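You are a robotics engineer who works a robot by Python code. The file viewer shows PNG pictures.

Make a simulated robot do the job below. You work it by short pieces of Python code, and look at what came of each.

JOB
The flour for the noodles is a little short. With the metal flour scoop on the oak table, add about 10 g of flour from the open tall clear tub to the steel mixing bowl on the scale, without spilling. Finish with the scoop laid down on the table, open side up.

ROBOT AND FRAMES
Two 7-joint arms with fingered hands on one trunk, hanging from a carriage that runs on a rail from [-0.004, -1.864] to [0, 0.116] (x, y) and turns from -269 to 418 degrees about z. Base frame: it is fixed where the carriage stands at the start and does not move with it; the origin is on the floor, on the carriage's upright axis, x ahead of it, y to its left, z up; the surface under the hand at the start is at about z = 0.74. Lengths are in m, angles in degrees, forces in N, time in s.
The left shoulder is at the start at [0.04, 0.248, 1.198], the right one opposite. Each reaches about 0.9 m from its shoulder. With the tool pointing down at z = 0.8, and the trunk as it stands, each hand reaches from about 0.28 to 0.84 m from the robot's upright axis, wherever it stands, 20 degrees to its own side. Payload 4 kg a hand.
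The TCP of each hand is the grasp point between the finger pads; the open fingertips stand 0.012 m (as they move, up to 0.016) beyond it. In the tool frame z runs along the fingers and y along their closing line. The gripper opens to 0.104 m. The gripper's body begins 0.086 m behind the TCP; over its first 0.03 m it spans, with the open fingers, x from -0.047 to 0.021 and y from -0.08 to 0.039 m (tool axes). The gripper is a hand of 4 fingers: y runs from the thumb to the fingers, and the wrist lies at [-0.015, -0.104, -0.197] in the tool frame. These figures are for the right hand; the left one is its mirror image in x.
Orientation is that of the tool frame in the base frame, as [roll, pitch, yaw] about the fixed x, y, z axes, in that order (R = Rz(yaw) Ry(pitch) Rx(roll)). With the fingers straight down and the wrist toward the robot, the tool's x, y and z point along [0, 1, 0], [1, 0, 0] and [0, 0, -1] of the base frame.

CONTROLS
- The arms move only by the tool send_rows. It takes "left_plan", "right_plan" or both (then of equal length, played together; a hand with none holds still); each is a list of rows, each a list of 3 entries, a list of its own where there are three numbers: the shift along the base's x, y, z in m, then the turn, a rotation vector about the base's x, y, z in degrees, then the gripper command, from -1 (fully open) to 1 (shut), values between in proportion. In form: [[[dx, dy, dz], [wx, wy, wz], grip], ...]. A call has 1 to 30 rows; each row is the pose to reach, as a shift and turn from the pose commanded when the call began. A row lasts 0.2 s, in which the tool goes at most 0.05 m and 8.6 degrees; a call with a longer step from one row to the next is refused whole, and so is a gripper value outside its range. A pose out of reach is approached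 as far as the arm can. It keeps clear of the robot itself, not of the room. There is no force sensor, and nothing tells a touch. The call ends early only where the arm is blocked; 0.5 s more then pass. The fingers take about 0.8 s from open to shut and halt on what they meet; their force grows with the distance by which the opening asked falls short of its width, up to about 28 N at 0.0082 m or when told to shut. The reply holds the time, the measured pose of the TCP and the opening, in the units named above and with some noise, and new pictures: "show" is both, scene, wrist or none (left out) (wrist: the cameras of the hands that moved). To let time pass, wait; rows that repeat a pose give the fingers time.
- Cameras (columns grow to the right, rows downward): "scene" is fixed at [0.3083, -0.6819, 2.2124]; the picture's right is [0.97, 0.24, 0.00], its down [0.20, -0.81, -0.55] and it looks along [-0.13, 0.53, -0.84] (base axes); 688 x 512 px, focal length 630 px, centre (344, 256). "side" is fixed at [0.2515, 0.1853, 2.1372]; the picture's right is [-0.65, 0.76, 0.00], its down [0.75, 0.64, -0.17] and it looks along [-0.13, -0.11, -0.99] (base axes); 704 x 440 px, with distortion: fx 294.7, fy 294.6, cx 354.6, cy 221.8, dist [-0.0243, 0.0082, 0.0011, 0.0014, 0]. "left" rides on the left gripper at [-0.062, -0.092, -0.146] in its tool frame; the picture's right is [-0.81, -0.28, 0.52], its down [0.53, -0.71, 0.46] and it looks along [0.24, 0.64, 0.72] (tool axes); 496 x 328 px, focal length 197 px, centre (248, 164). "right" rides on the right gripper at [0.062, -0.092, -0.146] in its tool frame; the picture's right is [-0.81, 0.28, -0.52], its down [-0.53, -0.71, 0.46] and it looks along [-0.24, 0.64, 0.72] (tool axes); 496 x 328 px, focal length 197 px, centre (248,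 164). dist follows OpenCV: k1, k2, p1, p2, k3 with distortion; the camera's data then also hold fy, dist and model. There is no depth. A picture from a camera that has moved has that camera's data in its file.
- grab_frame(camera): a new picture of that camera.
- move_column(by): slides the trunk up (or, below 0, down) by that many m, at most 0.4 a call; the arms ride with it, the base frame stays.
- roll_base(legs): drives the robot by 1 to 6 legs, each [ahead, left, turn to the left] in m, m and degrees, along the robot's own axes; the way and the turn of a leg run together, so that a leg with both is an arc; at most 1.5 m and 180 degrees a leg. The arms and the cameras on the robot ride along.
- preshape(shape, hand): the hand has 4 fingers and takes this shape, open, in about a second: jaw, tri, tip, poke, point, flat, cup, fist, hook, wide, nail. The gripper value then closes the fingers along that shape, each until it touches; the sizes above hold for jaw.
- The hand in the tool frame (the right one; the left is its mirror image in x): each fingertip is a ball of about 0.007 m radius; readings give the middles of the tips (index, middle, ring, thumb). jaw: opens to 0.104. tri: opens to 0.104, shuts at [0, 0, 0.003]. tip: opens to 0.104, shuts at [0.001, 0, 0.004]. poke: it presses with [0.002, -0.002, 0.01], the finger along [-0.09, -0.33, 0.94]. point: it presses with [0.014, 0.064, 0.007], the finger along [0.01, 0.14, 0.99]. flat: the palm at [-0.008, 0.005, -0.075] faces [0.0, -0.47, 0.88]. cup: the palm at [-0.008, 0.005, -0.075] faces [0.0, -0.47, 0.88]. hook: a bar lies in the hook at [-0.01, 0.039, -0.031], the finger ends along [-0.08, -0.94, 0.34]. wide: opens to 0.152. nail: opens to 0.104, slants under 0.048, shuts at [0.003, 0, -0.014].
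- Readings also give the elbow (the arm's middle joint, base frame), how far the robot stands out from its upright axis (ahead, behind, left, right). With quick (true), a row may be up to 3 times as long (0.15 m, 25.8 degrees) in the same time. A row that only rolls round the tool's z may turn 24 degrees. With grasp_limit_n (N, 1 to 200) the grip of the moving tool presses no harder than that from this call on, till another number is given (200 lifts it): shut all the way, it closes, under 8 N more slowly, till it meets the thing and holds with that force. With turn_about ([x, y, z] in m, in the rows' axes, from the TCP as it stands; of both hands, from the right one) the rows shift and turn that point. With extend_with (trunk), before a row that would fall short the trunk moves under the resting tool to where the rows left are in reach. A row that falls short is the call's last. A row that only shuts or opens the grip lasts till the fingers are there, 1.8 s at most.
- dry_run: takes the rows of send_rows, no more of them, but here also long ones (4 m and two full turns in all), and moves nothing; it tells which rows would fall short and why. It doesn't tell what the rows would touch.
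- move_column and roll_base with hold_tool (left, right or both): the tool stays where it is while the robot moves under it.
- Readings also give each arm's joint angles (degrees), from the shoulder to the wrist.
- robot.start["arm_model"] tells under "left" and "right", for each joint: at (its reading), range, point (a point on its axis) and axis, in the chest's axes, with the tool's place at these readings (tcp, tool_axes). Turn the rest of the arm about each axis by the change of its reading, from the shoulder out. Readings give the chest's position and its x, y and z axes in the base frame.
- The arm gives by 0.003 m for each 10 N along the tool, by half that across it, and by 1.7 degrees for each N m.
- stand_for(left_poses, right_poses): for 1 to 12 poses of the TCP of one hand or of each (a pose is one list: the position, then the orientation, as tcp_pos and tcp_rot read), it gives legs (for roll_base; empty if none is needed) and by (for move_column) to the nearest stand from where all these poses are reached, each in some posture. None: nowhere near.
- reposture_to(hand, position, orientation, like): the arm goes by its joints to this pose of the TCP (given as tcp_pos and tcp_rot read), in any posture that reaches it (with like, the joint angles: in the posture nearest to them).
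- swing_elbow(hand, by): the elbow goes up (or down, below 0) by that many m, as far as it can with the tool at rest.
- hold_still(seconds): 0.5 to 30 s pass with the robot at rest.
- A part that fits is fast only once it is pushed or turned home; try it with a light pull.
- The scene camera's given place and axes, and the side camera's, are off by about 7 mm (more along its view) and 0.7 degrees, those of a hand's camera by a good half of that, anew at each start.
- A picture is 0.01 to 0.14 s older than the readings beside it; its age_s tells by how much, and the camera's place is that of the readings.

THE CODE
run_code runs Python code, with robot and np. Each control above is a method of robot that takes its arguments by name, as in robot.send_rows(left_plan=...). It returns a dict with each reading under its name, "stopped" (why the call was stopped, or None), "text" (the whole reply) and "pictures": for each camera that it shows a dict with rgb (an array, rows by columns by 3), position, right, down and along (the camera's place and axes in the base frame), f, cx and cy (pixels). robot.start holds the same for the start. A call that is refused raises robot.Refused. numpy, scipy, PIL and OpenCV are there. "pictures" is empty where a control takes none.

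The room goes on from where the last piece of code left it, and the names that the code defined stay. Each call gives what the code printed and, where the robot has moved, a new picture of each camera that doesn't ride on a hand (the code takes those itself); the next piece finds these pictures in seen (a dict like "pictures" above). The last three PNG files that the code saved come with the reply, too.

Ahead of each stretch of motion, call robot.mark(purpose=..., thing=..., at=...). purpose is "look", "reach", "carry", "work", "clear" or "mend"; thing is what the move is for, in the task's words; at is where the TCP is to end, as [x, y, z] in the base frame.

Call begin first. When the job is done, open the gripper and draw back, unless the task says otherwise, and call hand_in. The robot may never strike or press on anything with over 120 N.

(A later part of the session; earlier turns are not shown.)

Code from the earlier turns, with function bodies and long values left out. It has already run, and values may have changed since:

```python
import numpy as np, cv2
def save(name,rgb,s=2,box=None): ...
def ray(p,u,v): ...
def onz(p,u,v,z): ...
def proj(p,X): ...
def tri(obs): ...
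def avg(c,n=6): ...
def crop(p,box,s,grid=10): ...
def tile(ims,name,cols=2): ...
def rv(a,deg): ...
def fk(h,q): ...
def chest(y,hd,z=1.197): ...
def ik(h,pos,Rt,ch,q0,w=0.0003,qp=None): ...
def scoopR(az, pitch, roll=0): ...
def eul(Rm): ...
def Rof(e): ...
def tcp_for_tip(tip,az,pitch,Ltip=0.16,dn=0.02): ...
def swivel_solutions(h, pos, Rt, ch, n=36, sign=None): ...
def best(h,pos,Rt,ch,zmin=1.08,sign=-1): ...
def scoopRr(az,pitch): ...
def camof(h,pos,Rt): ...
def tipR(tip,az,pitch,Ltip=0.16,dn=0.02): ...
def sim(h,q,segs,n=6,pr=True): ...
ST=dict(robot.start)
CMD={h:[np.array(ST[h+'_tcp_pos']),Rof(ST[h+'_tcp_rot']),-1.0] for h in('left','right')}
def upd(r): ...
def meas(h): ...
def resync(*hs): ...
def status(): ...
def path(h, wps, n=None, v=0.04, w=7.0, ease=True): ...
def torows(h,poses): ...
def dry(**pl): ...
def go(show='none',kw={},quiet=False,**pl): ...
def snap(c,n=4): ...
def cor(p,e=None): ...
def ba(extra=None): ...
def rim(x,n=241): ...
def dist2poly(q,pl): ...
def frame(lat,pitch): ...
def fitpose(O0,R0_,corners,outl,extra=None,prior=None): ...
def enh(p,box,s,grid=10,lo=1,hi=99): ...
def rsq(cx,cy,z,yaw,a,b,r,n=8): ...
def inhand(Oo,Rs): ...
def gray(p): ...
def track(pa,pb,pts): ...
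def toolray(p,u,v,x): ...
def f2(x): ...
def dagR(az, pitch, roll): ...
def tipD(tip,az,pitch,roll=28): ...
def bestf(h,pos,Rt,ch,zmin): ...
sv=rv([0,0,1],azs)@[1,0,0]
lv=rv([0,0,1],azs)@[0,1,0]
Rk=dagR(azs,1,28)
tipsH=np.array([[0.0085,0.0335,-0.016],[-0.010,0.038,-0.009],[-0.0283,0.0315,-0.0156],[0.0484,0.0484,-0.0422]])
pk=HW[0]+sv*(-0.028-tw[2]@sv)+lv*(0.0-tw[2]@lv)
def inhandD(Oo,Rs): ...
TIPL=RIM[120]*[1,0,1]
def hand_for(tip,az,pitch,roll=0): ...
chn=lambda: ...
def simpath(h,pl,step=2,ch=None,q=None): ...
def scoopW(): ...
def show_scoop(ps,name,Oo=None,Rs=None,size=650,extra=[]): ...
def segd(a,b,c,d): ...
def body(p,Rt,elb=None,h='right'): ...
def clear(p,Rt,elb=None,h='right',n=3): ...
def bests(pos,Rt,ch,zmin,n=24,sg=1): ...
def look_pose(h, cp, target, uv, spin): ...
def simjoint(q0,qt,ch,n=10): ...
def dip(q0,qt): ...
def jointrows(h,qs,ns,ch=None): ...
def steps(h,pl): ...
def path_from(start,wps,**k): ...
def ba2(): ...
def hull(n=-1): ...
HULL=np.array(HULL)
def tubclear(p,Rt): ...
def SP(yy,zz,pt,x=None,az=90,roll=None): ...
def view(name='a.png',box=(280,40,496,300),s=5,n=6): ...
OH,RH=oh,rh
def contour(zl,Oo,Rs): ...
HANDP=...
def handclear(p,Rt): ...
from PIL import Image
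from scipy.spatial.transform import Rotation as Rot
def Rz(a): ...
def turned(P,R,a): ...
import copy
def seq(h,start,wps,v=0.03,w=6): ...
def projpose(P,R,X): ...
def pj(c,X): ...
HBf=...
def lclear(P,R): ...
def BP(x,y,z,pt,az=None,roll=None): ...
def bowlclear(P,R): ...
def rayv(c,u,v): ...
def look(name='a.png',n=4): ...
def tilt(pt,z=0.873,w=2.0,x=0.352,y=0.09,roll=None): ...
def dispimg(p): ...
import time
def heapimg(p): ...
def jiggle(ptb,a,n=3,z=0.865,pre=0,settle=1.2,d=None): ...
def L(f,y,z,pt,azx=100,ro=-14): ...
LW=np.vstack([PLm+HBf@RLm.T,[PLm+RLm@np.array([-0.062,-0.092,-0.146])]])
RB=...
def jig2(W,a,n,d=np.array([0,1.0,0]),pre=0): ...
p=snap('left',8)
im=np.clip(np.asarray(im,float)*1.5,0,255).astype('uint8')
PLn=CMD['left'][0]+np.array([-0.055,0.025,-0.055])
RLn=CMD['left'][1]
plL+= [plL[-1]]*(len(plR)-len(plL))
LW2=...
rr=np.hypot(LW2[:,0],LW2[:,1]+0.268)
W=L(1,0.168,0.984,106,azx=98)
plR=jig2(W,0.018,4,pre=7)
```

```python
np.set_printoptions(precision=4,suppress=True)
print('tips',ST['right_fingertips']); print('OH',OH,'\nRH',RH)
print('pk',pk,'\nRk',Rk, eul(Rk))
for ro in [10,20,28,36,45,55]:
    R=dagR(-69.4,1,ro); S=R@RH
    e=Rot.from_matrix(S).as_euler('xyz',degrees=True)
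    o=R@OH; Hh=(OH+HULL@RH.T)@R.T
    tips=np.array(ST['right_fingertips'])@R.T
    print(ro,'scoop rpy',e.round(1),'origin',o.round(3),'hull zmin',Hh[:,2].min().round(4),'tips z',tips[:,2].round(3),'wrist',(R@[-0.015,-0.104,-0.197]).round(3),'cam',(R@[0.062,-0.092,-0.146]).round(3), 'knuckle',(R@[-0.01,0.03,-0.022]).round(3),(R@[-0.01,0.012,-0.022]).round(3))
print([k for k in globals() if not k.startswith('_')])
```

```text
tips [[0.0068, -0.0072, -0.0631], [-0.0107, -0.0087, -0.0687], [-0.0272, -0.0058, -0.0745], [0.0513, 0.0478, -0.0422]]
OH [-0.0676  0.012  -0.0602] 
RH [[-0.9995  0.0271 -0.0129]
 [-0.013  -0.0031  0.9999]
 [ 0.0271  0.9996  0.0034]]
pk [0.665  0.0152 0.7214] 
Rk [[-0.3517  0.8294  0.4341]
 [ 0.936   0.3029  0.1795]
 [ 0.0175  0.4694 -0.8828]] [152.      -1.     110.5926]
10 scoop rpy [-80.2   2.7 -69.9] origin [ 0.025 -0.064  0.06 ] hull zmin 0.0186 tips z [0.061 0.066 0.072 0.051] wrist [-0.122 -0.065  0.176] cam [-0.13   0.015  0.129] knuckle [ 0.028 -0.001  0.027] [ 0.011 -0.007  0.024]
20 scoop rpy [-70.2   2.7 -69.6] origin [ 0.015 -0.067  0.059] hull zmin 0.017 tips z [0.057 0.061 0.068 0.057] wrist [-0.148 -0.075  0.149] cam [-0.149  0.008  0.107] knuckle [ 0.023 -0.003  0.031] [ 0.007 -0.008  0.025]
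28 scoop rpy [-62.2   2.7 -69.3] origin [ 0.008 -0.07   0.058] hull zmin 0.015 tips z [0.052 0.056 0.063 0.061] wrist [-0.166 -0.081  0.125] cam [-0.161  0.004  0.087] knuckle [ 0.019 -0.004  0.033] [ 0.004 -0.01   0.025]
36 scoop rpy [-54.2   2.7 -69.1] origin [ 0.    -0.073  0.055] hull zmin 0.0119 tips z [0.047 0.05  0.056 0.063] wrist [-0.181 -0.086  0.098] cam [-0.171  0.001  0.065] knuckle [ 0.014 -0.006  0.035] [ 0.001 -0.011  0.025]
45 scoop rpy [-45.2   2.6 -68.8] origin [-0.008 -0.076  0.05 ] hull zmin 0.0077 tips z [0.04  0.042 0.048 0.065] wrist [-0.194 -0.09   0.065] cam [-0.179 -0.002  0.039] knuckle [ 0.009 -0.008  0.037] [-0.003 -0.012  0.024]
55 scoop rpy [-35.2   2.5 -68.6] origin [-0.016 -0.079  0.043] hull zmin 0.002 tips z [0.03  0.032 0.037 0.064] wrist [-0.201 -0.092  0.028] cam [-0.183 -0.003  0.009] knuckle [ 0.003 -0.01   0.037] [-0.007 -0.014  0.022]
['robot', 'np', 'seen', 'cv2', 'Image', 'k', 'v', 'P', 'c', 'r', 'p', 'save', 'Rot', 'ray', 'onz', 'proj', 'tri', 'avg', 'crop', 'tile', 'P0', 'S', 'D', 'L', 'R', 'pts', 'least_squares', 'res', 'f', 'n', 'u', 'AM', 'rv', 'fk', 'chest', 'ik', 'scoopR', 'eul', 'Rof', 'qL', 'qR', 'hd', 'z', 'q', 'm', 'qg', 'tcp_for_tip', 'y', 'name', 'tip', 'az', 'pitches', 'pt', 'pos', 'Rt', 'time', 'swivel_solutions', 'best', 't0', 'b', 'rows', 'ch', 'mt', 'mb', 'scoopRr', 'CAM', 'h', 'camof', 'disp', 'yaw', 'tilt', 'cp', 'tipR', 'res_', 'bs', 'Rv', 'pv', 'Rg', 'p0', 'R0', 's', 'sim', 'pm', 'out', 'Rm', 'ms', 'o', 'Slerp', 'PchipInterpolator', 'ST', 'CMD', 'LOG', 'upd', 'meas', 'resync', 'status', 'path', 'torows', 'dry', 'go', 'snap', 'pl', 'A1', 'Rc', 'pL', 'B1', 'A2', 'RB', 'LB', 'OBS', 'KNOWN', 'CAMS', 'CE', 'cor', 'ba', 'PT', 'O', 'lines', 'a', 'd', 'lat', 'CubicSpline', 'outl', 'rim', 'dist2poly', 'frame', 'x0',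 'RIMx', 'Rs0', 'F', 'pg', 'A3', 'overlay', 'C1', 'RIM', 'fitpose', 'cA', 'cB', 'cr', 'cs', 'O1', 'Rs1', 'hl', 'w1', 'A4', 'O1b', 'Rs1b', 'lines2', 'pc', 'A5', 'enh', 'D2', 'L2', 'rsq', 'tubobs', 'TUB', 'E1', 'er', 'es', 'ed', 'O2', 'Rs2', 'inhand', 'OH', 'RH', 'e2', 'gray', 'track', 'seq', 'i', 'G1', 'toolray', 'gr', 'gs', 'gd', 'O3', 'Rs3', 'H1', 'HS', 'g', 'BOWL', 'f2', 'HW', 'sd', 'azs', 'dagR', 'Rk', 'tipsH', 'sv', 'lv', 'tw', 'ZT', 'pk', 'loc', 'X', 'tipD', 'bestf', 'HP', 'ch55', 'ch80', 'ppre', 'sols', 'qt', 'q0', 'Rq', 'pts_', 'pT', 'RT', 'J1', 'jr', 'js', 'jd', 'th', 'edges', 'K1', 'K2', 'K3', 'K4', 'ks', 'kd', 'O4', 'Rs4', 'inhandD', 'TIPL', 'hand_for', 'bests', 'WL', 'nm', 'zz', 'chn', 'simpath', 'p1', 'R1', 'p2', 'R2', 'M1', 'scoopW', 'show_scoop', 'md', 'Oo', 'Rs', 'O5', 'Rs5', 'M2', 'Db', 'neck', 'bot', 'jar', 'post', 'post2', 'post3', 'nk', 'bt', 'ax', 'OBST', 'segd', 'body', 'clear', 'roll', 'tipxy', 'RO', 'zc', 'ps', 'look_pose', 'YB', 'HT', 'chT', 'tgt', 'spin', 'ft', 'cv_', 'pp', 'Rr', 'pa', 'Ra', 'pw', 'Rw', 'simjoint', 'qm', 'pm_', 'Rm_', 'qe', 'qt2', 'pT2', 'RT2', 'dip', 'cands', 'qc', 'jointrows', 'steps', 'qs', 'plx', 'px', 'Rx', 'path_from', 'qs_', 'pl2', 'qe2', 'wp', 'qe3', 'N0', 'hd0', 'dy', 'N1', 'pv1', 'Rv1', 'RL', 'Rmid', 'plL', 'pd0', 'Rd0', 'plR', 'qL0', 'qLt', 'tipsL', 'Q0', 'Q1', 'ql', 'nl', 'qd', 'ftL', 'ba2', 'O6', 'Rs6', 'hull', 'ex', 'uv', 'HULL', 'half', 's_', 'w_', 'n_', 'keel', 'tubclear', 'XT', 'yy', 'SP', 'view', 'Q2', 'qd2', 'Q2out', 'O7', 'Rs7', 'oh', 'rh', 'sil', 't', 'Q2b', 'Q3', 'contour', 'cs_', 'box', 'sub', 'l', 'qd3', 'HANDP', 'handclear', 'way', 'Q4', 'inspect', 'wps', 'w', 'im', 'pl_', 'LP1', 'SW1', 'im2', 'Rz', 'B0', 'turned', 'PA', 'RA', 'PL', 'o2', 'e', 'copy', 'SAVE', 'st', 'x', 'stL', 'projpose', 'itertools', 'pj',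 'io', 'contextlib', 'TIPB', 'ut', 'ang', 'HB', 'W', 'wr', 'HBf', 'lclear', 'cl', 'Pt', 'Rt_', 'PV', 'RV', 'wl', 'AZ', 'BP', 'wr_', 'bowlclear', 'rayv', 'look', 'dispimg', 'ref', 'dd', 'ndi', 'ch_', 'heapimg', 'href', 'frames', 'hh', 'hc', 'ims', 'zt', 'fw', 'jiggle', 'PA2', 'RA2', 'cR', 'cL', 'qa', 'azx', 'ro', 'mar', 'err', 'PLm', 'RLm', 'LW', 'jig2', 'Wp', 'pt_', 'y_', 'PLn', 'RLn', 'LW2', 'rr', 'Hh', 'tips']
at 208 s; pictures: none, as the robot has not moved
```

```python
print('tipsH',np.array(tipsH)); print('HANDP',np.array(HANDP).shape)
for nm_ in ['O1','O3','O4']: print(nm_,globals()[nm_],Rot.from_matrix(globals()['Rs'+nm_[1:]]).as_euler('xyz',degrees=True).round(1))
print('lv',lv,'sv',sv)
LOW=[('lid',np.array([0.07,-0.08]),0.085,0.78),('bowl',np.array([0.352,0.09]),0.125,0.845),('glass',np.array([0.525,-0.325]),0.05,0.87),('bottle',np.array([0.092,0.091]),0.03,0.96),
     ('spoon1',np.array([0.61,-0.27]),0.03,0.76),('spoon2',np.array([0.665,-0.24]),0.04,0.76),('chop',np.array([0.72,-0.2]),0.03,0.75)]
sc=cor(snap('scene',3))
for nm_,uv_,z_ in [('cup',(329,469),0.80),('jar2',(394,489),0.80),('glass',(477,489),0.86),('sp1',(511,477),0.745),('sp2',(542,476),0.745),('chop',(571,468),0.745),('corner',(632,318),0.74)]:
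    d=rayv(sc,*uv_); t=(z_-sc['position'][2])/d[2]; print(nm_,(sc['position']+t*d).round(3))
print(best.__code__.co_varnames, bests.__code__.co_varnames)
print(bests(np.array([0.62,-0.02,0.725]),dagR(-40,1,30),chest(-0.2685,45),1.0))
```

```text
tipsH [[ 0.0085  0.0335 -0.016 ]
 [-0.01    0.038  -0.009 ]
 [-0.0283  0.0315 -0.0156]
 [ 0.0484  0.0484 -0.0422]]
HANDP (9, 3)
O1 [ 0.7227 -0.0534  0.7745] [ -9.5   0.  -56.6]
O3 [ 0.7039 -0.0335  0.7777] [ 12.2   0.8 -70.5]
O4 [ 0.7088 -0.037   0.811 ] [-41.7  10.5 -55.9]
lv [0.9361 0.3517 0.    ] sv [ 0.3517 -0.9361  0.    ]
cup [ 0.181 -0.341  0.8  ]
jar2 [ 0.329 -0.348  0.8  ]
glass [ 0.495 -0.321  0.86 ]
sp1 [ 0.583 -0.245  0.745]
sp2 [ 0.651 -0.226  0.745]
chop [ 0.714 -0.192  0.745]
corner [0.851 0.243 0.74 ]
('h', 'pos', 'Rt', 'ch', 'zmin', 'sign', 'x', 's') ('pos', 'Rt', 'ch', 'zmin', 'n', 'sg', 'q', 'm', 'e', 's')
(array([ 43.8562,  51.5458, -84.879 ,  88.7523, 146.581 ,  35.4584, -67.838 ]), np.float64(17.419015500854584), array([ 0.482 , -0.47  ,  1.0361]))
at 208 s; pictures: none, as the robot has not moved
```

```python
LOW+= [('cup',np.array([0.18,-0.34]),0.05,0.81),('jar2',np.array([0.33,-0.35]),0.045,0.81)]
def lowclear(P,R,elb):
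    pts=[(P+(OH+HULL[::8]@RH.T)@R.T,0.0,'scoop')]
    pts.append((P+RB@R.T,0.0,'hand'))
    wr=P+R@np.array([-0.015,-0.104,-0.197]); pts.append((wr[None],0.045,'wrist'))
    pts.append(((P+R@np.array([0.062,-0.092,-0.146]))[None],0.03,'cam'))
    if elb is not None: pts.append((wr+np.linspace(0,1,8)[:,None]*(elb-wr),0.045,'fore'))
    out=[]
    for W,rad,nm in pts:
        for on,c,rr,zt in LOW:
            d=np.hypot(np.maximum(np.linalg.norm(W[:,:2]-c,axis=1)-rr,0),np.maximum(W[:,2]-zt,0)).min()-rad
            out.append((round(float(d),3),nm,on))
    return sorted(out)[0]
res=[]
for hd in [20,30,40,50]:
  ch=chest(-0.2685,hd)
  for tx,ty in [(0.58,-0.03),(0.60,0.02),(0.64,0.05),(0.62,-0.06),(0.40,-0.12),(0.56,-0.08)]:
    for az in [-60,-40,-20,0,20]:
        R=dagR(az,1,30); P=np.array([tx,ty,0.725])
        tip=P+R@(OH+RH@TIPL)
        if tip[0]>0.79 or tip[1]>0.2: continue
        if lowclear(P,R,None)[0]<0.05: continue
        b=bests(P,R,ch,1.0)
        if b is None or b[0] is None: continue
        lc=lowclear(P,R,b[2])
        res.append((float(b[1]),hd,tx,ty,az,b[0].round(),b[2].round(2),lc,tip.round(2)))
res.sort(key=lambda x:-x[0])
for x in res[:30]: print(*x)
```

```text
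21.928743204756728 50 0.6 0.02 -20 [  72.   51. -125.   85.  121.   31.  -27.] [ 0.53 -0.39  1.11] (0.025, 'fore', 'glass') [ 0.77 -0.09  0.76]
19.380831501177795 40 0.6 0.02 -20 [  71.   38. -121.   75.  116.   24.  -24.] [ 0.5  -0.41  1.09] (0.017, 'fore', 'glass') [ 0.77 -0.09  0.76]
14.743195631335766 30 0.6 0.02 -20 [  76.   19. -132.   63.  110.   25.   -7.] [ 0.46 -0.39  1.1 ] (0.022, 'fore', 'glass') [ 0.77 -0.09  0.76]
14.632634378280983 20 0.6 0.02 -20 [  71.    5. -128.   47.   85.   20.   16.] [ 0.41 -0.39  1.07] (0.017, 'fore', 'glass') [ 0.77 -0.09  0.76]
at 208 s; pictures: none, as the robot has not moved
```

```python
res=[]
t0=time.time()
cands=[]
for tx in [0.60,0.63,0.66,0.69]:
  for ty in [0.02,0.06,0.10,0.14]:
    for az in [-60,-45,-30,-20]:
        R=dagR(az,1,30); P=np.array([tx,ty,0.725])
        tip=P+R@(OH+RH@TIPL)
        if tip[0]>0.79 or tip[1]>0.2: continue
        lc=lowclear(P,R,None)
        if lc[0]<0.035: continue
        cands.append((tx,ty,az,lc))
print(cands)
for hd in [35,50]:
  ch=chest(-0.2685,hd)
  for tx,ty,az,_ in cands:
        R=dagR(az,1,30); P=np.array([tx,ty,0.725]); tip=P+R@(OH+RH@TIPL)
        b=bests(P,R,ch,1.03)
        if b is None or b[0] is None: continue
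        lc=lowclear(P,R,b[2])
        res.append((round(float(b[1]),1),hd,tx,ty,az,b[0].round(),b[2].round(2),lc,tip.round(2)))
res.sort(key=lambda x:-x[0])
for x in res[:30]: print(*x)
print(time.time()-t0)
```

```text
[(0.6, 0.02, -30, (0.054, 'cam', 'bowl')), (0.6, 0.02, -20, (0.069, 'wrist', 'glass')), (0.6, 0.06, -20, (0.051, 'cam', 'bowl')), (0.63, 0.02, -30, (0.066, 'scoop', 'chop')), (0.63, 0.06, -30, (0.044, 'cam', 'bowl')), (0.66, 0.02, -45, (0.038, 'scoop', 'chop'))]
25.1 35 0.6 0.02 -30 [  71.   30. -122.   74.  139.   30.  -40.] [ 0.48 -0.4   1.09] (0.023, 'fore', 'glass') [ 0.75 -0.12  0.76]
25.1 50 0.6 0.02 -30 [  59.   54. -107.   89.  139.   35.  -51.] [ 0.52 -0.41  1.08] (0.018, 'fore', 'glass') [ 0.75 -0.12  0.76]
24.1 50 0.63 0.02 -30 [  57.   54. -101.   84.  135.   29.  -49.] [ 0.52 -0.42  1.07] (0.017, 'fore', 'glass') [ 0.78 -0.12  0.76]
24.1 50 0.63 0.06 -30 [  71.   44. -121.   78.  140.   34.  -38.] [ 0.52 -0.35  1.1 ] (0.044, 'cam', 'bowl') [ 0.78 -0.08  0.76]
23.9 50 0.6 0.06 -20 [  71.   46. -122.   80.  124.   29.  -29.] [ 0.53 -0.36  1.1 ] (0.051, 'cam', 'bowl') [ 0.77 -0.05  0.76]
21.9 50 0.6 0.02 -20 [  72.   51. -125.   85.  121.   31.  -27.] [ 0.53 -0.39  1.11] (0.025, 'fore', 'glass') [ 0.77 -0.09  0.76]
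20.0 35 0.63 0.02 -30 [  69.   29. -118.   68.  133.   25.  -36.] [ 0.48 -0.4   1.08] (0.02, 'fore', 'glass') [ 0.78 -0.12  0.76]
17.2 35 0.63 0.06 -30 [  68.   23. -116.   60.  135.   22.  -37.] [ 0.46 -0.37  1.07] (0.042, 'fore', 'glass') [ 0.78 -0.08  0.76]
16.0 35 0.6 0.02 -20 [  70.   31. -119.   70.  111.   21.  -20.] [ 0.48 -0.41  1.08] (0.013, 'fore', 'glass') [ 0.77 -0.09  0.76]
15.3 35 0.6 0.06 -20 [  75.   20. -132.   62.  116.   25.  -11.] [ 0.47 -0.35  1.1 ] (0.051, 'cam', 'bowl') [ 0.77 -0.05  0.76]
10.9 50 0.66 0.02 -45 [  58.   50. -102.   82.  153.   42.  -57.] [ 0.52 -0.4   1.07] (0.032, 'fore', 'glass') [ 0.77 -0.15  0.76]
9.7 35 0.66 0.02 -45 [  60.   28. -101.   66.  154.   32.  -63.] [ 0.46 -0.41  1.04] (0.022, 'fore', 'glass') [ 0.77 -0.15  0.76]
0.6654443740844727
at 208 s; pictures: none, as the robot has not moved
```

```python
SAVE=copy.deepcopy(CMD)
def HF(x,y,z,az,pt,ro): return hand_for(np.array([x,y,z]),az,pt,ro)+(1.0,)
w1=[HF(-0.264,0.172,1.015,96,90,-14),HF(-0.26,0.18,1.04,90,60,-18),HF(-0.24,0.205,1.075,80,30,-28),HF(-0.19,0.25,1.11,68,5,-38)]
pl1=path('right',w1,v=0.035,w=7.5); print(len(pl1))
q1=simpath('right',pl1,step=3); dry(right=pl1)
for x in pl1[::2]:
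    Wp=np.vstack([x[0]+RB@x[1].T,x[0]+(OH+HULL@RH.T)@x[1].T])
    print(tubclear(x[0],x[1]),round(np.linalg.norm(Wp[:,None]-LW2[None],axis=2).min(),3),clear(x[0],x[1],np.array([0.24,0.14,1.12]),n=1))
A=-53.6
for a in np.linspace(0,A,7):
    P,R=turned(w1[-1][0],w1[-1][1],a); e,_=turned(np.array([0.24,0.14,1.12]),np.eye(3),a); print(round(a),clear(P,R,e,n=1))
PD=np.array([0.61,0.085,0.725]); RD=dagR(-20,1,30)
print('final',lowclear(PD,RD,np.array([0.53,-0.34,1.08])),(PD+RD@(OH+RH@TIPL)).round(3))
st=turned(w1[-1][0],w1[-1][1],A); print(st[0],Rot.from_matrix(st[1]@RH).as_euler('xyz',degrees=True))
Rmid_=Rot.from_rotvec(0.6*Rot.from_matrix(RD@st[1].T).as_rotvec()).as_matrix()@st[1]
w3=[(np.array([0.42,0.14,1.0]),Rmid_,1.0),(np.array([0.585,0.09,0.89]),RD,1.0),(PD+[0,0,0.05],RD,1.0)]
pl3=seq('right',st,w3,v=0.04,w=7); print(len(pl3))
simpath('right',pl3,step=2,ch=chest(-0.2685,50),q=q1.copy())
for x in pl3[::2]: print(x[0].round(3),lowclear(x[0],x[1],np.array([0.53,-0.33,1.1])))
```

```text
18
2 [ 117.   15. -118.  102.  153.   25.   59.] 0.0 11 elb [0.22 0.13 1.32] wr [-0.11  0.16  1.2 ] cam [-0.16  0.16  1.27]
5 [ 126.   10. -123.  113.  156.   44.   44.] 0.0 8 elb [0.2  0.1  1.37] wr [-0.1   0.09  1.19] cam [-0.16  0.06  1.26]
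8 [ 133.    4. -125.  119.  157.   57.   28.] 0.0 7 elb [0.17 0.07 1.4 ] wr [-0.1   0.04  1.18] cam [-0.16 -0.01  1.23]
11 [ 138.   -6. -129.  120.  160.   64.   14.] 0.0 4 elb [0.12 0.04 1.42] wr [-0.11  0.01  1.16] cam [-0.17 -0.05  1.18]
14 [ 119.    6. -119.  120.  164.   56.  -33.] 0.033 0 elb [0.17 0.11 1.34] wr [-0.11  0.01  1.14] cam [-0.18 -0.05  1.14]
17 [ 115.    8. -119.  119.  164.   55.  -44.] 0.07 0 elb [0.18 0.12 1.32] wr [-0.1   0.03  1.13] cam [-0.18 -0.03  1.12]
right hand would fall short: row 15, 16, 17, 18 (row 15: joint 5 at its end (1 is at the shoulder); short by 0.018 m and 6.0 degrees; another posture of the arm reaches the last pose; with extend_with the robot looks for a place from which the rows are in reach)
right fingertips at the last pose, as now bent (base frame): [[-0.271, 0.066, 1.135], [-0.259, 0.079, 1.137], [-0.25, 0.094, 1.14], [-0.334, 0.047, 1.168]]
[29.7, 18.4] 0.059 [(0.142, 'fore', 'bottle')]
[50.9, 31.4] 0.086 [(0.145, 'fore', 'bottle')]
[105.1, 39.9] 0.123 [(0.142, 'fore', 'bottle')]
[59.6, 48.3] 0.137 [(0.136, 'fore', 'bottle')]
[80.8, 62.2] 0.133 [(0.133, 'fore', 'bottle')]
[90.8, 71.1] 0.128 [(0.128, 'fore', 'bottle')]
[82.4, 100.0, 82.0] 0.121 [(0.124, 'fore', 'bottle')]
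[90.8, 108.8, 93.4] 0.109 [(0.122, 'fore', 'bottle')]
[95.8, 108.1, 100.4] 0.1 [(0.119, 'fore', 'bottle')]
0 [(0.119, 'fore', 'bottle')]
-9 [(0.124, 'fore', 'bottle')]
-18 [(0.13, 'fore', 'bottle')]
-27 [(0.135, 'fore', 'bottle')]
-36 [(0.134, 'wrist', 'bottle')]
-45 [(0.138, 'hand', 'bottle')]
-54 [(0.143, 'hand', 'bottle')]
final (0.041, 'cam', 'bowl') [ 0.78  -0.023  0.762]
[0.0999 0.2    1.1008] [-38.    5.   14.4]
21
1 [ 119.    8. -123.  120.  164.   56.  -39.] 0.06 0 elb [ 0.42 -0.18  1.34] wr [ 0.19 -0.01  1.13] cam [0.1  0.02 1.12]
3 [ 131.    4. -135.  122.  164.   56.  -24.] 0.022 0 elb [ 0.38 -0.2   1.4 ] wr [ 0.23 -0.02  1.13] cam [0.14 0.01 1.12]
5 [ 132.   11. -142.  124.  161.   53.  -22.] 0.0 3 elb [ 0.41 -0.23  1.39] wr [ 0.29 -0.04  1.13] cam [0.2  0.   1.11]
7 [ 130.   19. -147.  122.  157.   49.  -23.] 0.0 0 elb [ 0.45 -0.26  1.38] wr [ 0.34 -0.05  1.11] cam [ 0.26 -0.01  1.09]
9 [ 124.   30. -147.  119.  155.   42.  -31.] 0.0 0 elb [ 0.49 -0.3   1.34] wr [ 0.4  -0.06  1.09] cam [ 0.32 -0.01  1.07]
11 [ 120.   38. -147.  115.  153.   36.  -35.] 0.0 0 elb [ 0.52 -0.33  1.31] wr [ 0.45 -0.07  1.07] cam [ 0.38 -0.02  1.05]
13 [ 115.   44. -147.  108.  151.   31.  -37.] 0.0 0 elb [ 0.53 -0.36  1.28] wr [ 0.51 -0.09  1.05] cam [ 0.44 -0.03  1.01]
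15 [ 108.   44. -147.  100.  151.   30.  -36.] 0.0 0 elb [ 0.53 -0.35  1.25] wr [ 0.54 -0.09  1.01] cam [ 0.48 -0.03  0.97]
17 [  96.   43. -142.   90.  139.   30.  -28.] 0.0 5 elb [ 0.54 -0.34  1.2 ] wr [ 0.56 -0.1   0.94] cam [ 0.5  -0.04  0.9 ]
19 [  89.   40. -140.   84.  133.   32.  -23.] 0.0 7 elb [ 0.53 -0.32  1.17] wr [ 0.56 -0.1   0.9 ] cam [ 0.5  -0.04  0.86]
20 [  88.   40. -140.   83.  133.   32.  -23.] 0.0 7 elb [ 0.53 -0.32  1.16] wr [ 0.56 -0.1   0.89] cam [ 0.5  -0.04  0.86]
[0.105 0.199 1.1  ] (0.103, 'hand', 'bottle')
[0.143 0.194 1.094] (0.097, 'hand', 'bottle')
[0.213 0.183 1.077] (0.093, 'hand', 'bottle')
[0.288 0.169 1.054] (0.124, 'hand', 'bottle')
[0.36  0.154 1.026] (0.142, 'hand', 'bowl')
[0.429 0.138 0.996] (0.115, 'hand', 'bowl')
[0.504 0.115 0.96 ] (0.086, 'hand', 'bowl')
[0.568 0.095 0.915] (0.048, 'hand', 'bowl')
[0.598 0.087 0.855] (0.049, 'hand', 'bowl')
[0.609 0.085 0.796] (0.048, 'cam', 'bowl')
[0.61  0.085 0.775] (0.042, 'cam', 'bowl')
at 208 s; pictures: scene, side
```

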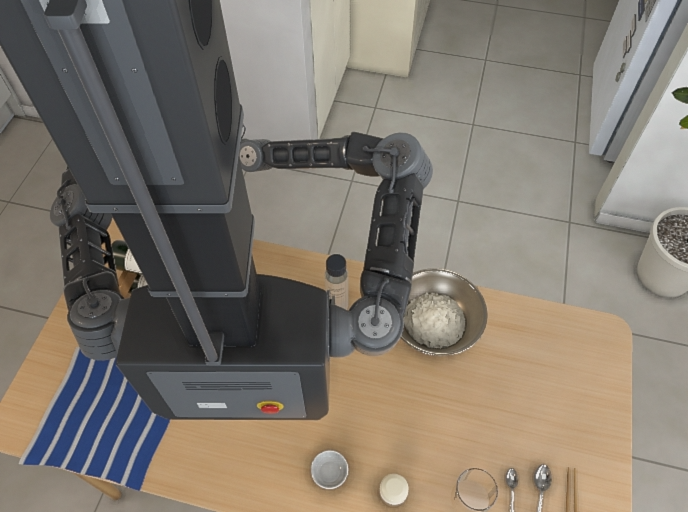

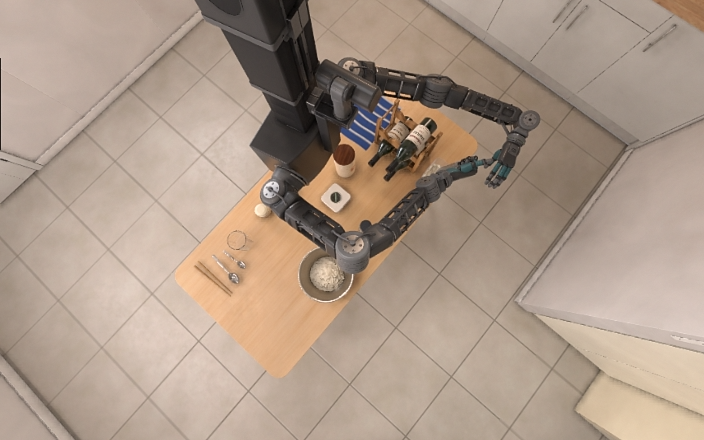

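```python
for azE,roE,ptE in [(92,-14,0),(88,-14,5),(80,-10,0),(72,-5,0)]:
    print('==',azE,roE,ptE)
    w1=[HF(-0.264,0.172,1.012,98,88,-14),HF(-0.262,0.182,1.04,96,55,-14),HF(-0.25,0.205,1.085,(96+azE)/2,25,(-14+roE)/2),HF(-0.21,0.25,1.13,azE,ptE,roE)]
    pl1=path('right',w1,v=0.035,w=7.5)
    q1=simpath('right',pl1,step=5); dry(right=pl1)
    st=turned(w1[-1][0],w1[-1][1],A)
    dv=Rot.from_matrix(RD@st[1].T).as_rotvec()
    Rf=lambda f: Rot.from_rotvec(f*dv).as_matrix()@st[1]
    w3=[(np.array([0.42,0.13,1.02]),Rf(0.45),1.0),(np.array([0.595,0.09,0.90]),Rf(0.9),1.0),(PD+[0,0,0.05],RD,1.0)]
    pl3=seq('right',st,w3,v=0.04,w=7); print(len(pl3))
    simpath('right',pl3,step=4,ch=chest(-0.2685,50),q=q1.copy())
```

```text
== 92 -14 0
4 [ 120.   14. -120.  110.  150.   36.   49.] 0.0 14 elb [0.21 0.12 1.34] wr [-0.1   0.12  1.19] cam [-0.15  0.1   1.26]
9 [ 127.    5. -126.  121.  146.   64.   22.] 0.0 18 elb [0.17 0.09 1.38] wr [-0.09  0.04  1.15] cam [-0.14 -0.02  1.2 ]
14 [ 129.   -3. -139.  121.  131.   82.   -1.] 0.0 8 elb [0.13 0.08 1.38] wr [-0.07  0.05  1.09] cam [-0.12 -0.03  1.1 ]
17 [ 129.   -4. -144.  120.  126.   85.   -6.] 0.0 3 elb [0.13 0.08 1.38] wr [-0.05  0.07  1.08] cam [-0.1  -0.01  1.07]
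every row is in reach
right fingertips at the last pose, as now bent (base frame): [[-0.205, 0.048, 1.138], [-0.199, 0.065, 1.139], [-0.195, 0.082, 1.143], [-0.238, 0.003, 1.186]]
22
3 [ 126.    8. -147.  121.  120.   78.   -6.] 0.0 0 elb [ 0.41 -0.2   1.37] wr [ 0.3  -0.04  1.07] cam [ 0.21 -0.04  1.07]
7 [ 119.   32. -147.  117.  109.   56.   -4.] 0.0 0 elb [ 0.51 -0.3   1.31] wr [ 0.41 -0.07  1.06] cam [ 0.32 -0.05  1.05]
11 [ 114.   44. -147.  108.  106.   41.   -0.] 0.0 0 elb [ 0.53 -0.35  1.27] wr [ 0.5  -0.09  1.04] cam [ 0.42 -0.05  1.03]
15 [ 109.   47. -147.   98.  122.   28.  -13.] 0.0 0 elb [ 0.54 -0.37  1.25] wr [ 0.57 -0.11  1.01] cam [ 0.5  -0.05  0.98]
19 [  94.   39. -146.   85.  133.   34.  -19.] 0.0 1 elb [ 0.53 -0.32  1.19] wr [ 0.56 -0.1   0.91] cam [ 0.5  -0.04  0.88]
21 [  91.   37. -146.   83.  133.   34.  -18.] 0.0 1 elb [ 0.53 -0.31  1.18] wr [ 0.56 -0.1   0.89] cam [ 0.5  -0.04  0.86]
== 88 -14 5
4 [ 121.   14. -120.  110.  150.   37.   49.] 0.0 14 elb [0.21 0.12 1.34] wr [-0.1   0.11  1.19] cam [-0.15  0.09  1.26]
9 [ 127.    4. -126.  121.  147.   65.   21.] 0.0 17 elb [0.17 0.09 1.38] wr [-0.09  0.03  1.14] cam [-0.14 -0.03  1.2 ]
14 [ 130.   -4. -138.  121.  136.   82.   -2.] 0.0 9 elb [0.13 0.07 1.39] wr [-0.07  0.05  1.1 ] cam [-0.13 -0.03  1.11]
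16 [ 131.   -4. -140.  121.  134.   84.   -4.] 0.0 7 elb [0.13 0.07 1.39] wr [-0.06  0.06  1.09] cam [-0.12 -0.02  1.1 ]
every row is in reach
right fingertips at the last pose, as now bent (base frame): [[-0.219, 0.05, 1.156], [-0.212, 0.066, 1.155], [-0.207, 0.083, 1.157], [-0.255, 0.011, 1.207]]
22
3 [ 130.    2. -147.  122.  131.   81.   -2.] 0.0 0 elb [ 0.38 -0.19  1.39] wr [ 0.28 -0.04  1.09] cam [ 0.19 -0.03  1.09]
7 [ 120.   30. -147.  119.  116.   58.   -5.] 0.0 0 elb [ 0.5  -0.29  1.32] wr [ 0.39 -0.07  1.07] cam [ 0.3  -0.04  1.07]
11 [ 115.   44. -147.  110.  111.   42.   -3.] 0.0 0 elb [ 0.53 -0.35  1.28] wr [ 0.49 -0.09  1.04] cam [ 0.41 -0.05  1.03]
15 [ 109.   47. -147.   98.  124.   28.  -14.] 0.0 0 elb [ 0.54 -0.37  1.25] wr [ 0.57 -0.11  1.01] cam [ 0.5  -0.05  0.98]
19 [  94.   39. -146.   85.  133.   33.  -19.] 0.0 1 elb [ 0.53 -0.32  1.19] wr [ 0.56 -0.1   0.91] cam [ 0.5  -0.04  0.88]
21 [  91.   37. -146.   83.  133.   34.  -19.] 0.0 1 elb [ 0.53 -0.31  1.18] wr [ 0.56 -0.1   0.89] cam [ 0.5  -0.04  0.86]
== 80 -10 0
4 [ 120.   14. -120.  109.  150.   35.   51.] 0.0 14 elb [0.22 0.12 1.34] wr [-0.1   0.12  1.19] cam [-0.15  0.1   1.27]
9 [ 127.    5. -125.  120.  149.   64.   23.] 0.0 15 elb [0.17 0.09 1.38] wr [-0.1   0.04  1.15] cam [-0.15 -0.02  1.21]
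14 [ 128.   -9. -133.  119.  147.   86.   -4.] 0.0 14 elb [0.1  0.07 1.37] wr [-0.1   0.01  1.09] cam [-0.16 -0.05  1.11]
18 [ 128.  -12. -140.  116.  143.   92.  -13.] 0.0 7 elb [0.08 0.06 1.37] wr [-0.1   0.04  1.07] cam [-0.16 -0.02  1.07]
every row is in reach
right fingertips at the last pose, as now bent (base frame): [[-0.247, 0.051, 1.138], [-0.238, 0.067, 1.139], [-0.23, 0.082, 1.142], [-0.286, 0.013, 1.188]]
22
3 [ 129.   -6. -147.  119.  141.   90.   -9.] 0.0 0 elb [ 0.35 -0.16  1.38] wr [ 0.25 -0.03  1.07] cam [ 0.16 -0.01  1.07]
7 [ 118.   26. -147.  120.  124.   66.  -15.] 0.0 0 elb [ 0.49 -0.27  1.32] wr [ 0.37 -0.07  1.05] cam [ 0.28 -0.03  1.05]
11 [ 114.   43. -147.  112.  117.   47.  -12.] 0.0 0 elb [ 0.53 -0.35  1.27] wr [ 0.48 -0.1   1.03] cam [ 0.4  -0.05  1.02]
15 [ 109.   47. -147.   99.  126.   30.  -17.] 0.0 0 elb [ 0.54 -0.37  1.25] wr [ 0.56 -0.11  1.01] cam [ 0.49 -0.05  0.98]
19 [  94.   39. -146.   85.  133.   34.  -19.] 0.0 1 elb [ 0.53 -0.32  1.19] wr [ 0.56 -0.1   0.91] cam [ 0.5  -0.04  0.88]
21 [  91.   37. -145.   83.  133.   34.  -19.] 0.0 2 elb [ 0.53 -0.31  1.17] wr [ 0.56 -0.1   0.89] cam [ 0.5  -0.04  0.86]
== 72 -5 0
4 [ 120.   14. -120.  109.  150.   36.   50.] 0.0 14 elb [0.22 0.12 1.34] wr [-0.1   0.12  1.19] cam [-0.15  0.1   1.26]
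9 [ 127.    3. -125.  120.  151.   66.   20.] 0.0 13 elb [0.16 0.09 1.38] wr [-0.1   0.03  1.15] cam [-0.15 -0.03  1.2 ]
14 [ 127.  -13. -132.  116.  154.   91.   -8.] 0.0 10 elb [0.08 0.06 1.36] wr [-0.13  0.    1.08] cam [-0.19 -0.06  1.1 ]
18 [ 126.  -18. -139.  110.  152.   97.  -16.] 0.0 5 elb [0.05 0.05 1.35] wr [-0.13  0.03  1.05] cam [-0.2  -0.02  1.06]
every row is in reach
right fingertips at the last pose, as now bent (base frame): [[-0.274, 0.058, 1.138], [-0.263, 0.072, 1.138], [-0.252, 0.086, 1.141], [-0.313, 0.024, 1.191]]
22
3 [ 127.  -12. -145.  116.  151.   96.  -13.] 0.0 2 elb [ 0.32 -0.14  1.37] wr [ 0.22 -0.01  1.05] cam [0.14 0.02 1.06]
7 [ 117.   21. -147.  120.  132.   76.  -20.] 0.0 0 elb [ 0.48 -0.24  1.32] wr [ 0.35 -0.06  1.04] cam [ 0.26 -0.02  1.04]
11 [ 113.   42. -147.  114.  122.   53.  -18.] 0.0 0 elb [ 0.53 -0.34  1.27] wr [ 0.46 -0.1   1.03] cam [ 0.38 -0.05  1.01]
15 [ 109.   47. -147.  100.  129.   32.  -19.] 0.0 0 elb [ 0.54 -0.37  1.25] wr [ 0.55 -0.11  1.01] cam [ 0.49 -0.05  0.98]
19 [  93.   39. -145.   86.  133.   34.  -19.] 0.0 2 elb [ 0.53 -0.32  1.19] wr [ 0.56 -0.1   0.91] cam [ 0.5  -0.04  0.88]
21 [  91.   37. -145.   83.  133.   34.  -19.] 0.0 2 elb [ 0.53 -0.31  1.17] wr [ 0.56 -0.1   0.89] cam [ 0.5  -0.04  0.86]
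at 208 s; pictures: scene, side
```

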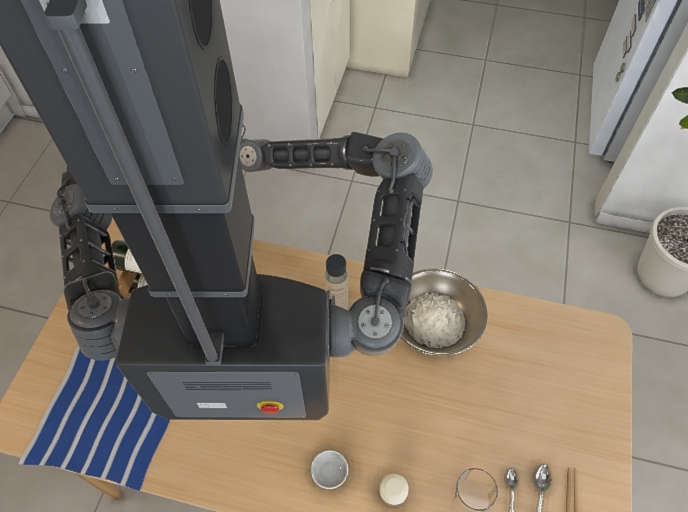

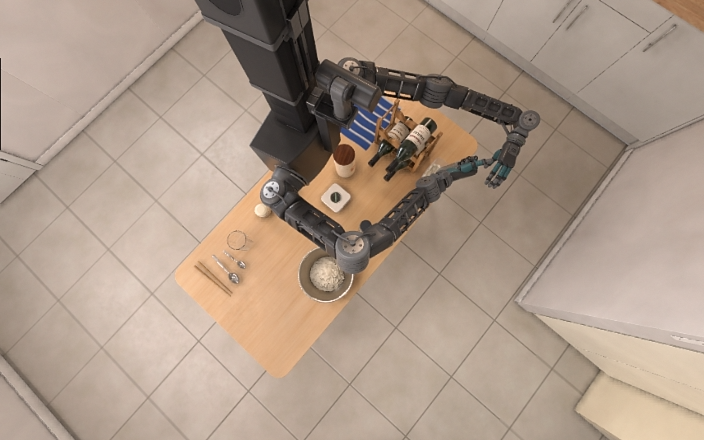

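```python
w1=[HF(-0.264,0.172,1.012,98,88,-14),HF(-0.262,0.182,1.04,96,55,-14),HF(-0.235,0.225,1.10,93,15,-14)]
pl1=path('right',w1,v=0.035,w=7.5)
for x in pl1[::2]: print(tubclear(x[0],x[1]),end=' ')
robot.mark(purpose='carry',thing='empty metal flour scoop',at=[float(x) for x in w1[-1][0]])
r=go(right=pl1)
view('a.png',box=(280,0,496,268),s=4)
```

```text
[29.7, 18.3] [53.7, 29.4] [86.9, 37.1] [50.7, 43.1] [74.2, 59.8] [96.4, 72.5] [86.7, 108.1, 88.7] [97.5, 112.2, 98.5] t 211.6 stopped None base [0.001, -0.2669, 103.6] chest [-0.0004, -0.2689, 1.1939]
left [-0.3564  0.3251  1.0579] [143.5, 11.3, 105.3] w 0.1036 q [76.6, 27.5, -54.8, 31.4, 133.2, -93.5, -75.1] elb [-0.4423, -0.0336, 1.1383] err [-0.0011  0.0024 -0.0025] [0. 0. 0.]
right [-0.2915  0.0346  1.1512] [104.3, -14.0, -88.5] w 0.0002 q [109.0, 13.8, -121.8, 121.4, 124.3, 61.0, -13.1] elb [0.2089, 0.1415, 1.2804] err [-0.0025  0.0006  0.0011] [-0.1 -0.1 -0.1]
tip [-0.2371  0.2255  1.1009] [-14.1436  15.1005  92.8675] clear [99.6, 113.7, 101.2]
at 212 s; pictures: scene, side, a.png
```

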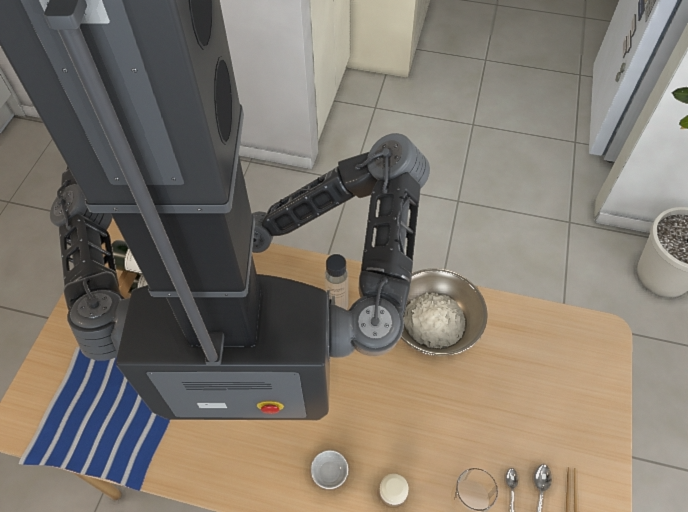

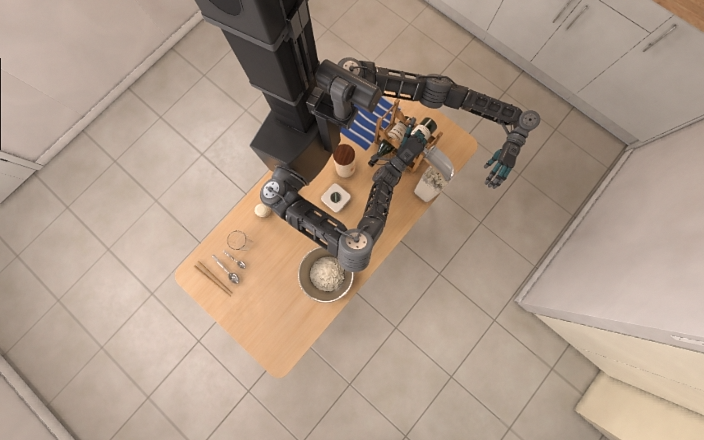

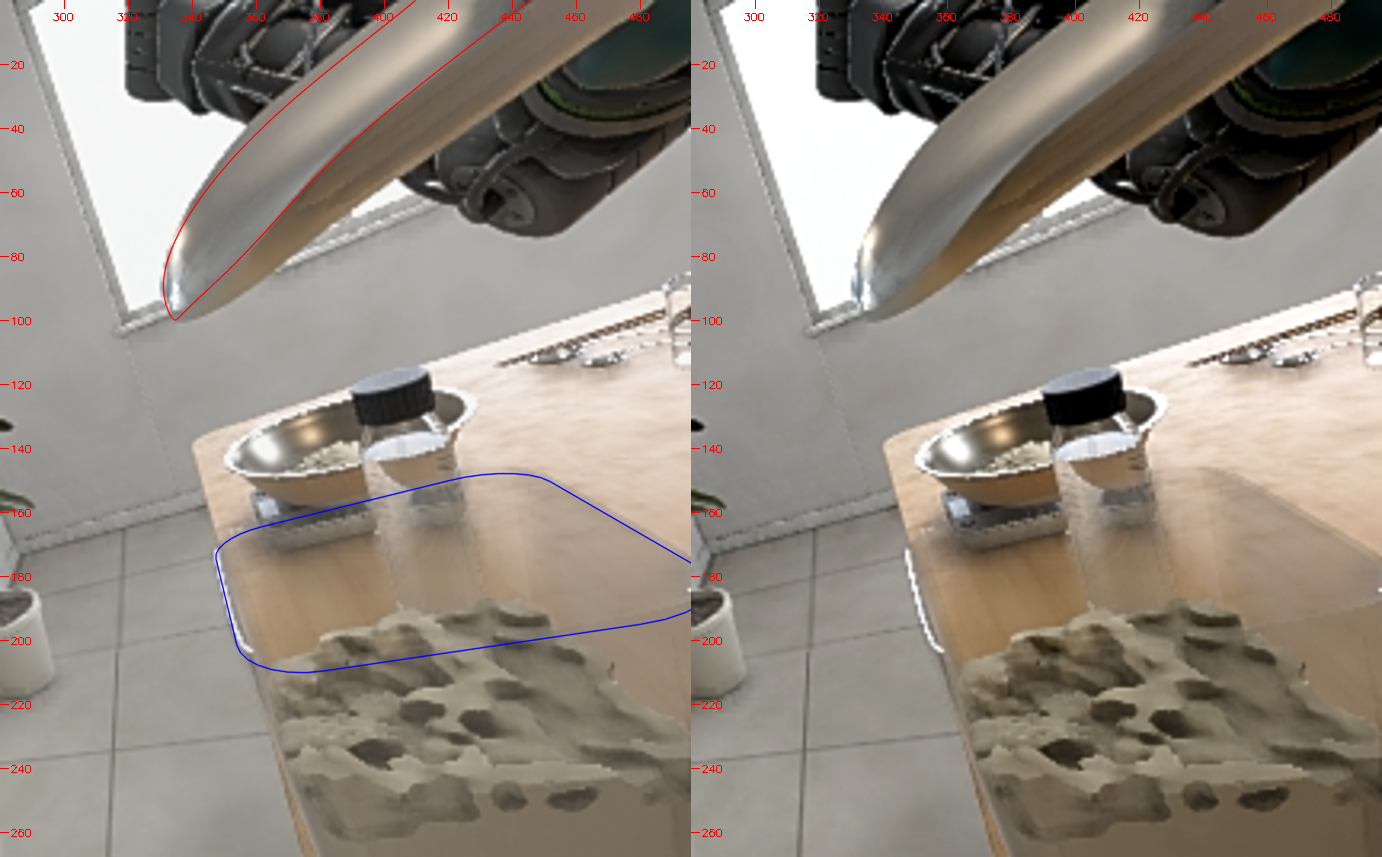

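```python
PLm,RLm=meas('left')[:2]
wrL=PLm+RLm@np.array([0.015,-0.104,-0.197]); cmL=PLm+RLm@np.array([-0.062,-0.092,-0.146])
print('left wrist',wrL,np.hypot(wrL[0],wrL[1]+0.268),'cam',cmL,np.hypot(cmL[0],cmL[1]+0.268))
Pm,Rm_=meas('right')[:2]
print([clear(*turned(Pm,Rm_,a),None,n=1) for a in (-15,-30,-45,-54)])
robot.mark(purpose='carry',thing='empty metal flour scoop',at=[float(x) for x in turned(Pm,Rm_,-54)[0]])
r=robot.roll_base(legs=[[0,0,-54]]); upd(r); resync('left','right'); status()
```

```text
left wrist [-0.5589  0.3045  1.1496] 0.8001359232310632 cam [-0.4987  0.2359  1.1315] 0.70892693696981
[[(0.108, 'wrist', 'bottle')], [(0.091, 'wrist', 'bottle')], [(0.119, 'wrist', 'bottle')], [(0.149, 'hand', 'bottle')]]
t 214.5 stopped None base [0.0003, -0.2687, 49.3] chest [-0.0006, -0.2688, 1.1939]
left [0.2743 0.3653 1.0595] [143.6, 11.2, 51.0] w 0.1036 q [76.6, 27.5, -54.9, 31.4, 133.2, -93.6, -75.1] elb [-0.0692, 0.2315, 1.1413] err [0. 0. 0.] [0. 0. 0.]
right [0.0767 0.144  1.1507] [104.2, -13.8, -142.7] w 0.0002 q [109.0, 13.7, -121.8, 121.4, 124.1, 61.1, -13.2] elb [0.4519, -0.2003, 1.2843] err [0. 0. 0.] [0. 0. 0.]
at 214 s; pictures: scene, side
```

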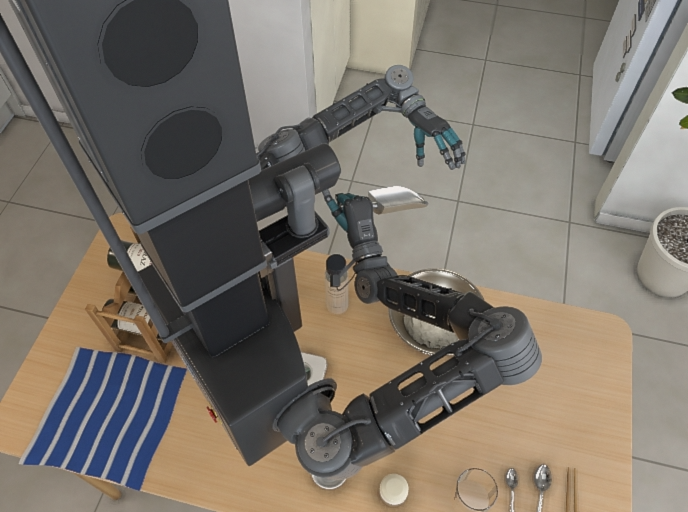

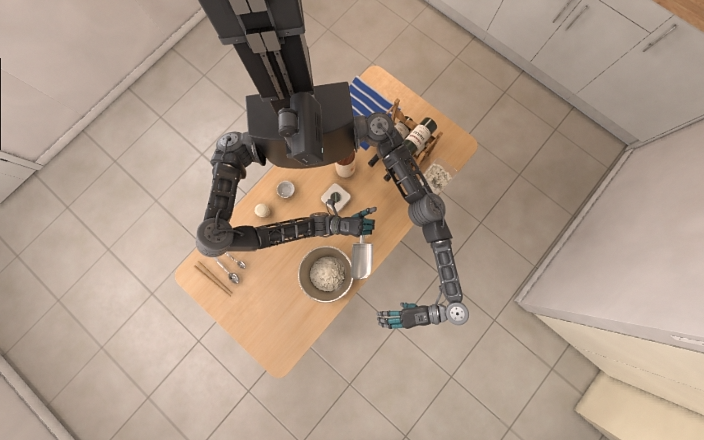

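```python
PD=np.array([0.615,0.078,0.725]); RD=dagR(-20,1,30)
print('final',lowclear(PD,RD,np.array([0.53,-0.34,1.1])),(PD+RD@(OH+RH@TIPL)).round(3))
P0,R0,_=CMD['right']
dv=Rot.from_matrix(RD@R0.T).as_rotvec(); print(np.degrees(np.linalg.norm(dv)))
Rf=lambda f: Rot.from_rotvec(f*dv).as_matrix()@R0
w3=[(np.array([0.40,0.115,1.06]),Rf(0.45),1.0),(np.array([0.595,0.085,0.92]),Rf(0.9),1.0),(PD+[0,0,0.05],RD,1.0)]
pl3=path('right',w3,v=0.04,w=7); print(len(pl3))
simpath('right',pl3,step=3); dry(right=pl3)
for x in pl3[::2]: print(x[0].round(3),lowclear(x[0],x[1],np.array([0.53,-0.33,1.12])))
```

```text
final (0.05, 'cam', 'bowl') [ 0.785 -0.03   0.762]
68.33665254346062
23
2 [ 111.   19. -124.  123.  124.   59.  -11.] 0.0 21 elb [ 0.47 -0.23  1.29] wr [ 0.24 -0.04  1.1 ] cam [ 0.15 -0.04  1.12]
5 [ 117.   32. -133.  125.  120.   51.   -6.] 0.0 14 elb [ 0.5 -0.3  1.3] wr [ 0.33 -0.06  1.1 ] cam [ 0.24 -0.05  1.12]
8 [ 120.   41. -141.  122.  115.   43.   -0.] 0.0 6 elb [ 0.52 -0.35  1.3 ] wr [ 0.41 -0.09  1.1 ] cam [ 0.32 -0.06  1.1 ]
11 [ 122.   47. -147.  115.  112.   35.    2.] 0.0 0 elb [ 0.52 -0.39  1.3 ] wr [ 0.49 -0.11  1.09] cam [ 0.4  -0.07  1.08]
14 [ 117.   50. -147.  104.  116.   25.   -4.] 0.0 0 elb [ 0.53 -0.4   1.27] wr [ 0.55 -0.11  1.06] cam [ 0.48 -0.06  1.04]
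17 [ 107.   45. -147.   96.  131.   27.  -19.] 0.0 0 elb [ 0.53 -0.36  1.24] wr [ 0.57 -0.11  1.  ] cam [ 0.5  -0.05  0.96]
20 [  94.   39. -146.   85.  131.   32.  -18.] 0.0 1 elb [ 0.53 -0.33  1.19] wr [ 0.57 -0.11  0.91] cam [ 0.51 -0.05  0.88]
22 [  91.   38. -145.   82.  132.   33.  -18.] 0.0 2 elb [ 0.53 -0.32  1.17] wr [ 0.57 -0.11  0.89] cam [ 0.51 -0.05  0.86]
every row is in reach
right fingertips at the last pose, as now bent (base frame): [[0.596, 0.044, 0.827], [0.611, 0.035, 0.831], [0.627, 0.028, 0.836], [0.575, 0.114, 0.837]]
[0.081 0.144 1.15 ] (0.128, 'hand', 'bottle')
[0.117 0.141 1.146] (0.13, 'hand', 'bottle')
[0.185 0.136 1.133] (0.135, 'hand', 'bottle')
[0.262 0.13  1.112] (0.147, 'hand', 'bottle')
[0.335 0.122 1.087] (0.183, 'hand', 'bottle')
[0.405 0.114 1.058] (0.158, 'hand', 'bowl')
[0.482 0.104 1.021] (0.136, 'hand', 'bowl')
[0.554 0.093 0.975] (0.105, 'hand', 'bowl')
[0.595 0.085 0.92 ] (0.07, 'hand', 'bowl')
[0.61 0.08 0.85] (0.063, 'hand', 'bowl')
[0.615 0.078 0.794] (0.057, 'cam', 'bowl')
[0.615 0.078 0.775] (0.05, 'cam', 'bowl')
at 214 s; pictures: scene, side
```

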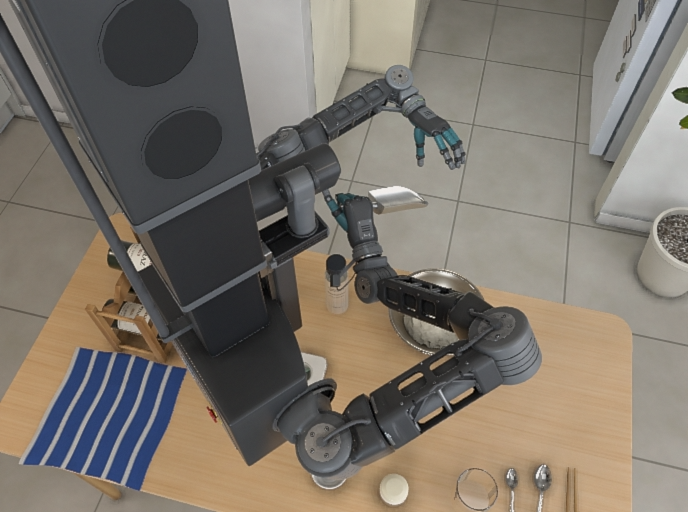

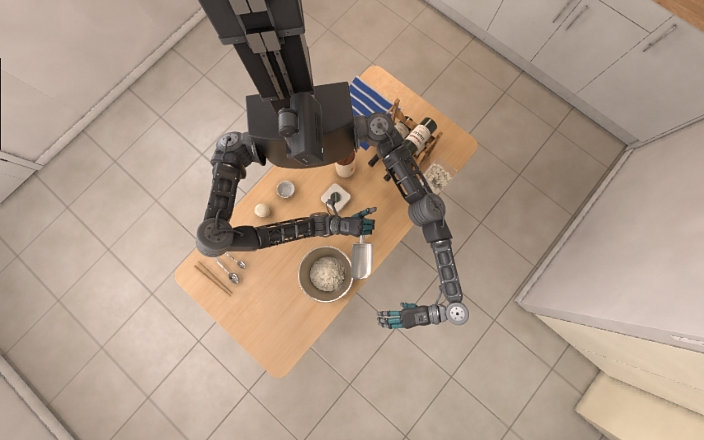

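```python
robot.mark(purpose='carry',thing='metal flour scoop to the table',at=[float(x) for x in PD])
r=go(right=pl3)
pL_=snap('left',6); pR_=snap('right',4); s=snap('scene',4)
a=np.array(Image.fromarray(np.clip(pL_['rgb'],0,255).astype('uint8')).resize((744,492),Image.LANCZOS))
b=np.array(Image.fromarray(np.clip(pR_['rgb'],0,255).astype('uint8')).resize((744,492),Image.LANCZOS))
Image.fromarray(np.hstack([a,b])).save('a.png')
Image.fromarray(np.clip(crop(s,(470,280,660,440),6,0),0,255).astype('uint8')).save('b.png')
```

```text
t 219.5 stopped None base [0.0002, -0.2687, 49.2] chest [-0.0004, -0.2692, 1.1893]
left [0.2747 0.3652 1.0596] [143.6, 11.3, 51.1] w 0.1036 q [76.7, 27.5, -54.4, 31.6, 132.8, -93.6, -74.6] elb [-0.0678, 0.2303, 1.1421] err [ 0.0004 -0.0001  0.0001] [-0.1  0.1  0.1]
right [0.6134 0.0771 0.7755] [150.1, -1.0, 160.0] w 0.0002 q [80.7, 46.4, -125.3, 83.6, 132.8, 25.1, -33.9] elb [0.5309, -0.3671, 1.134] err [-0.0016 -0.0009  0.0005] [-0.1  0.   0. ]
at 219 s; pictures: scene, side, a.png, b.png
```

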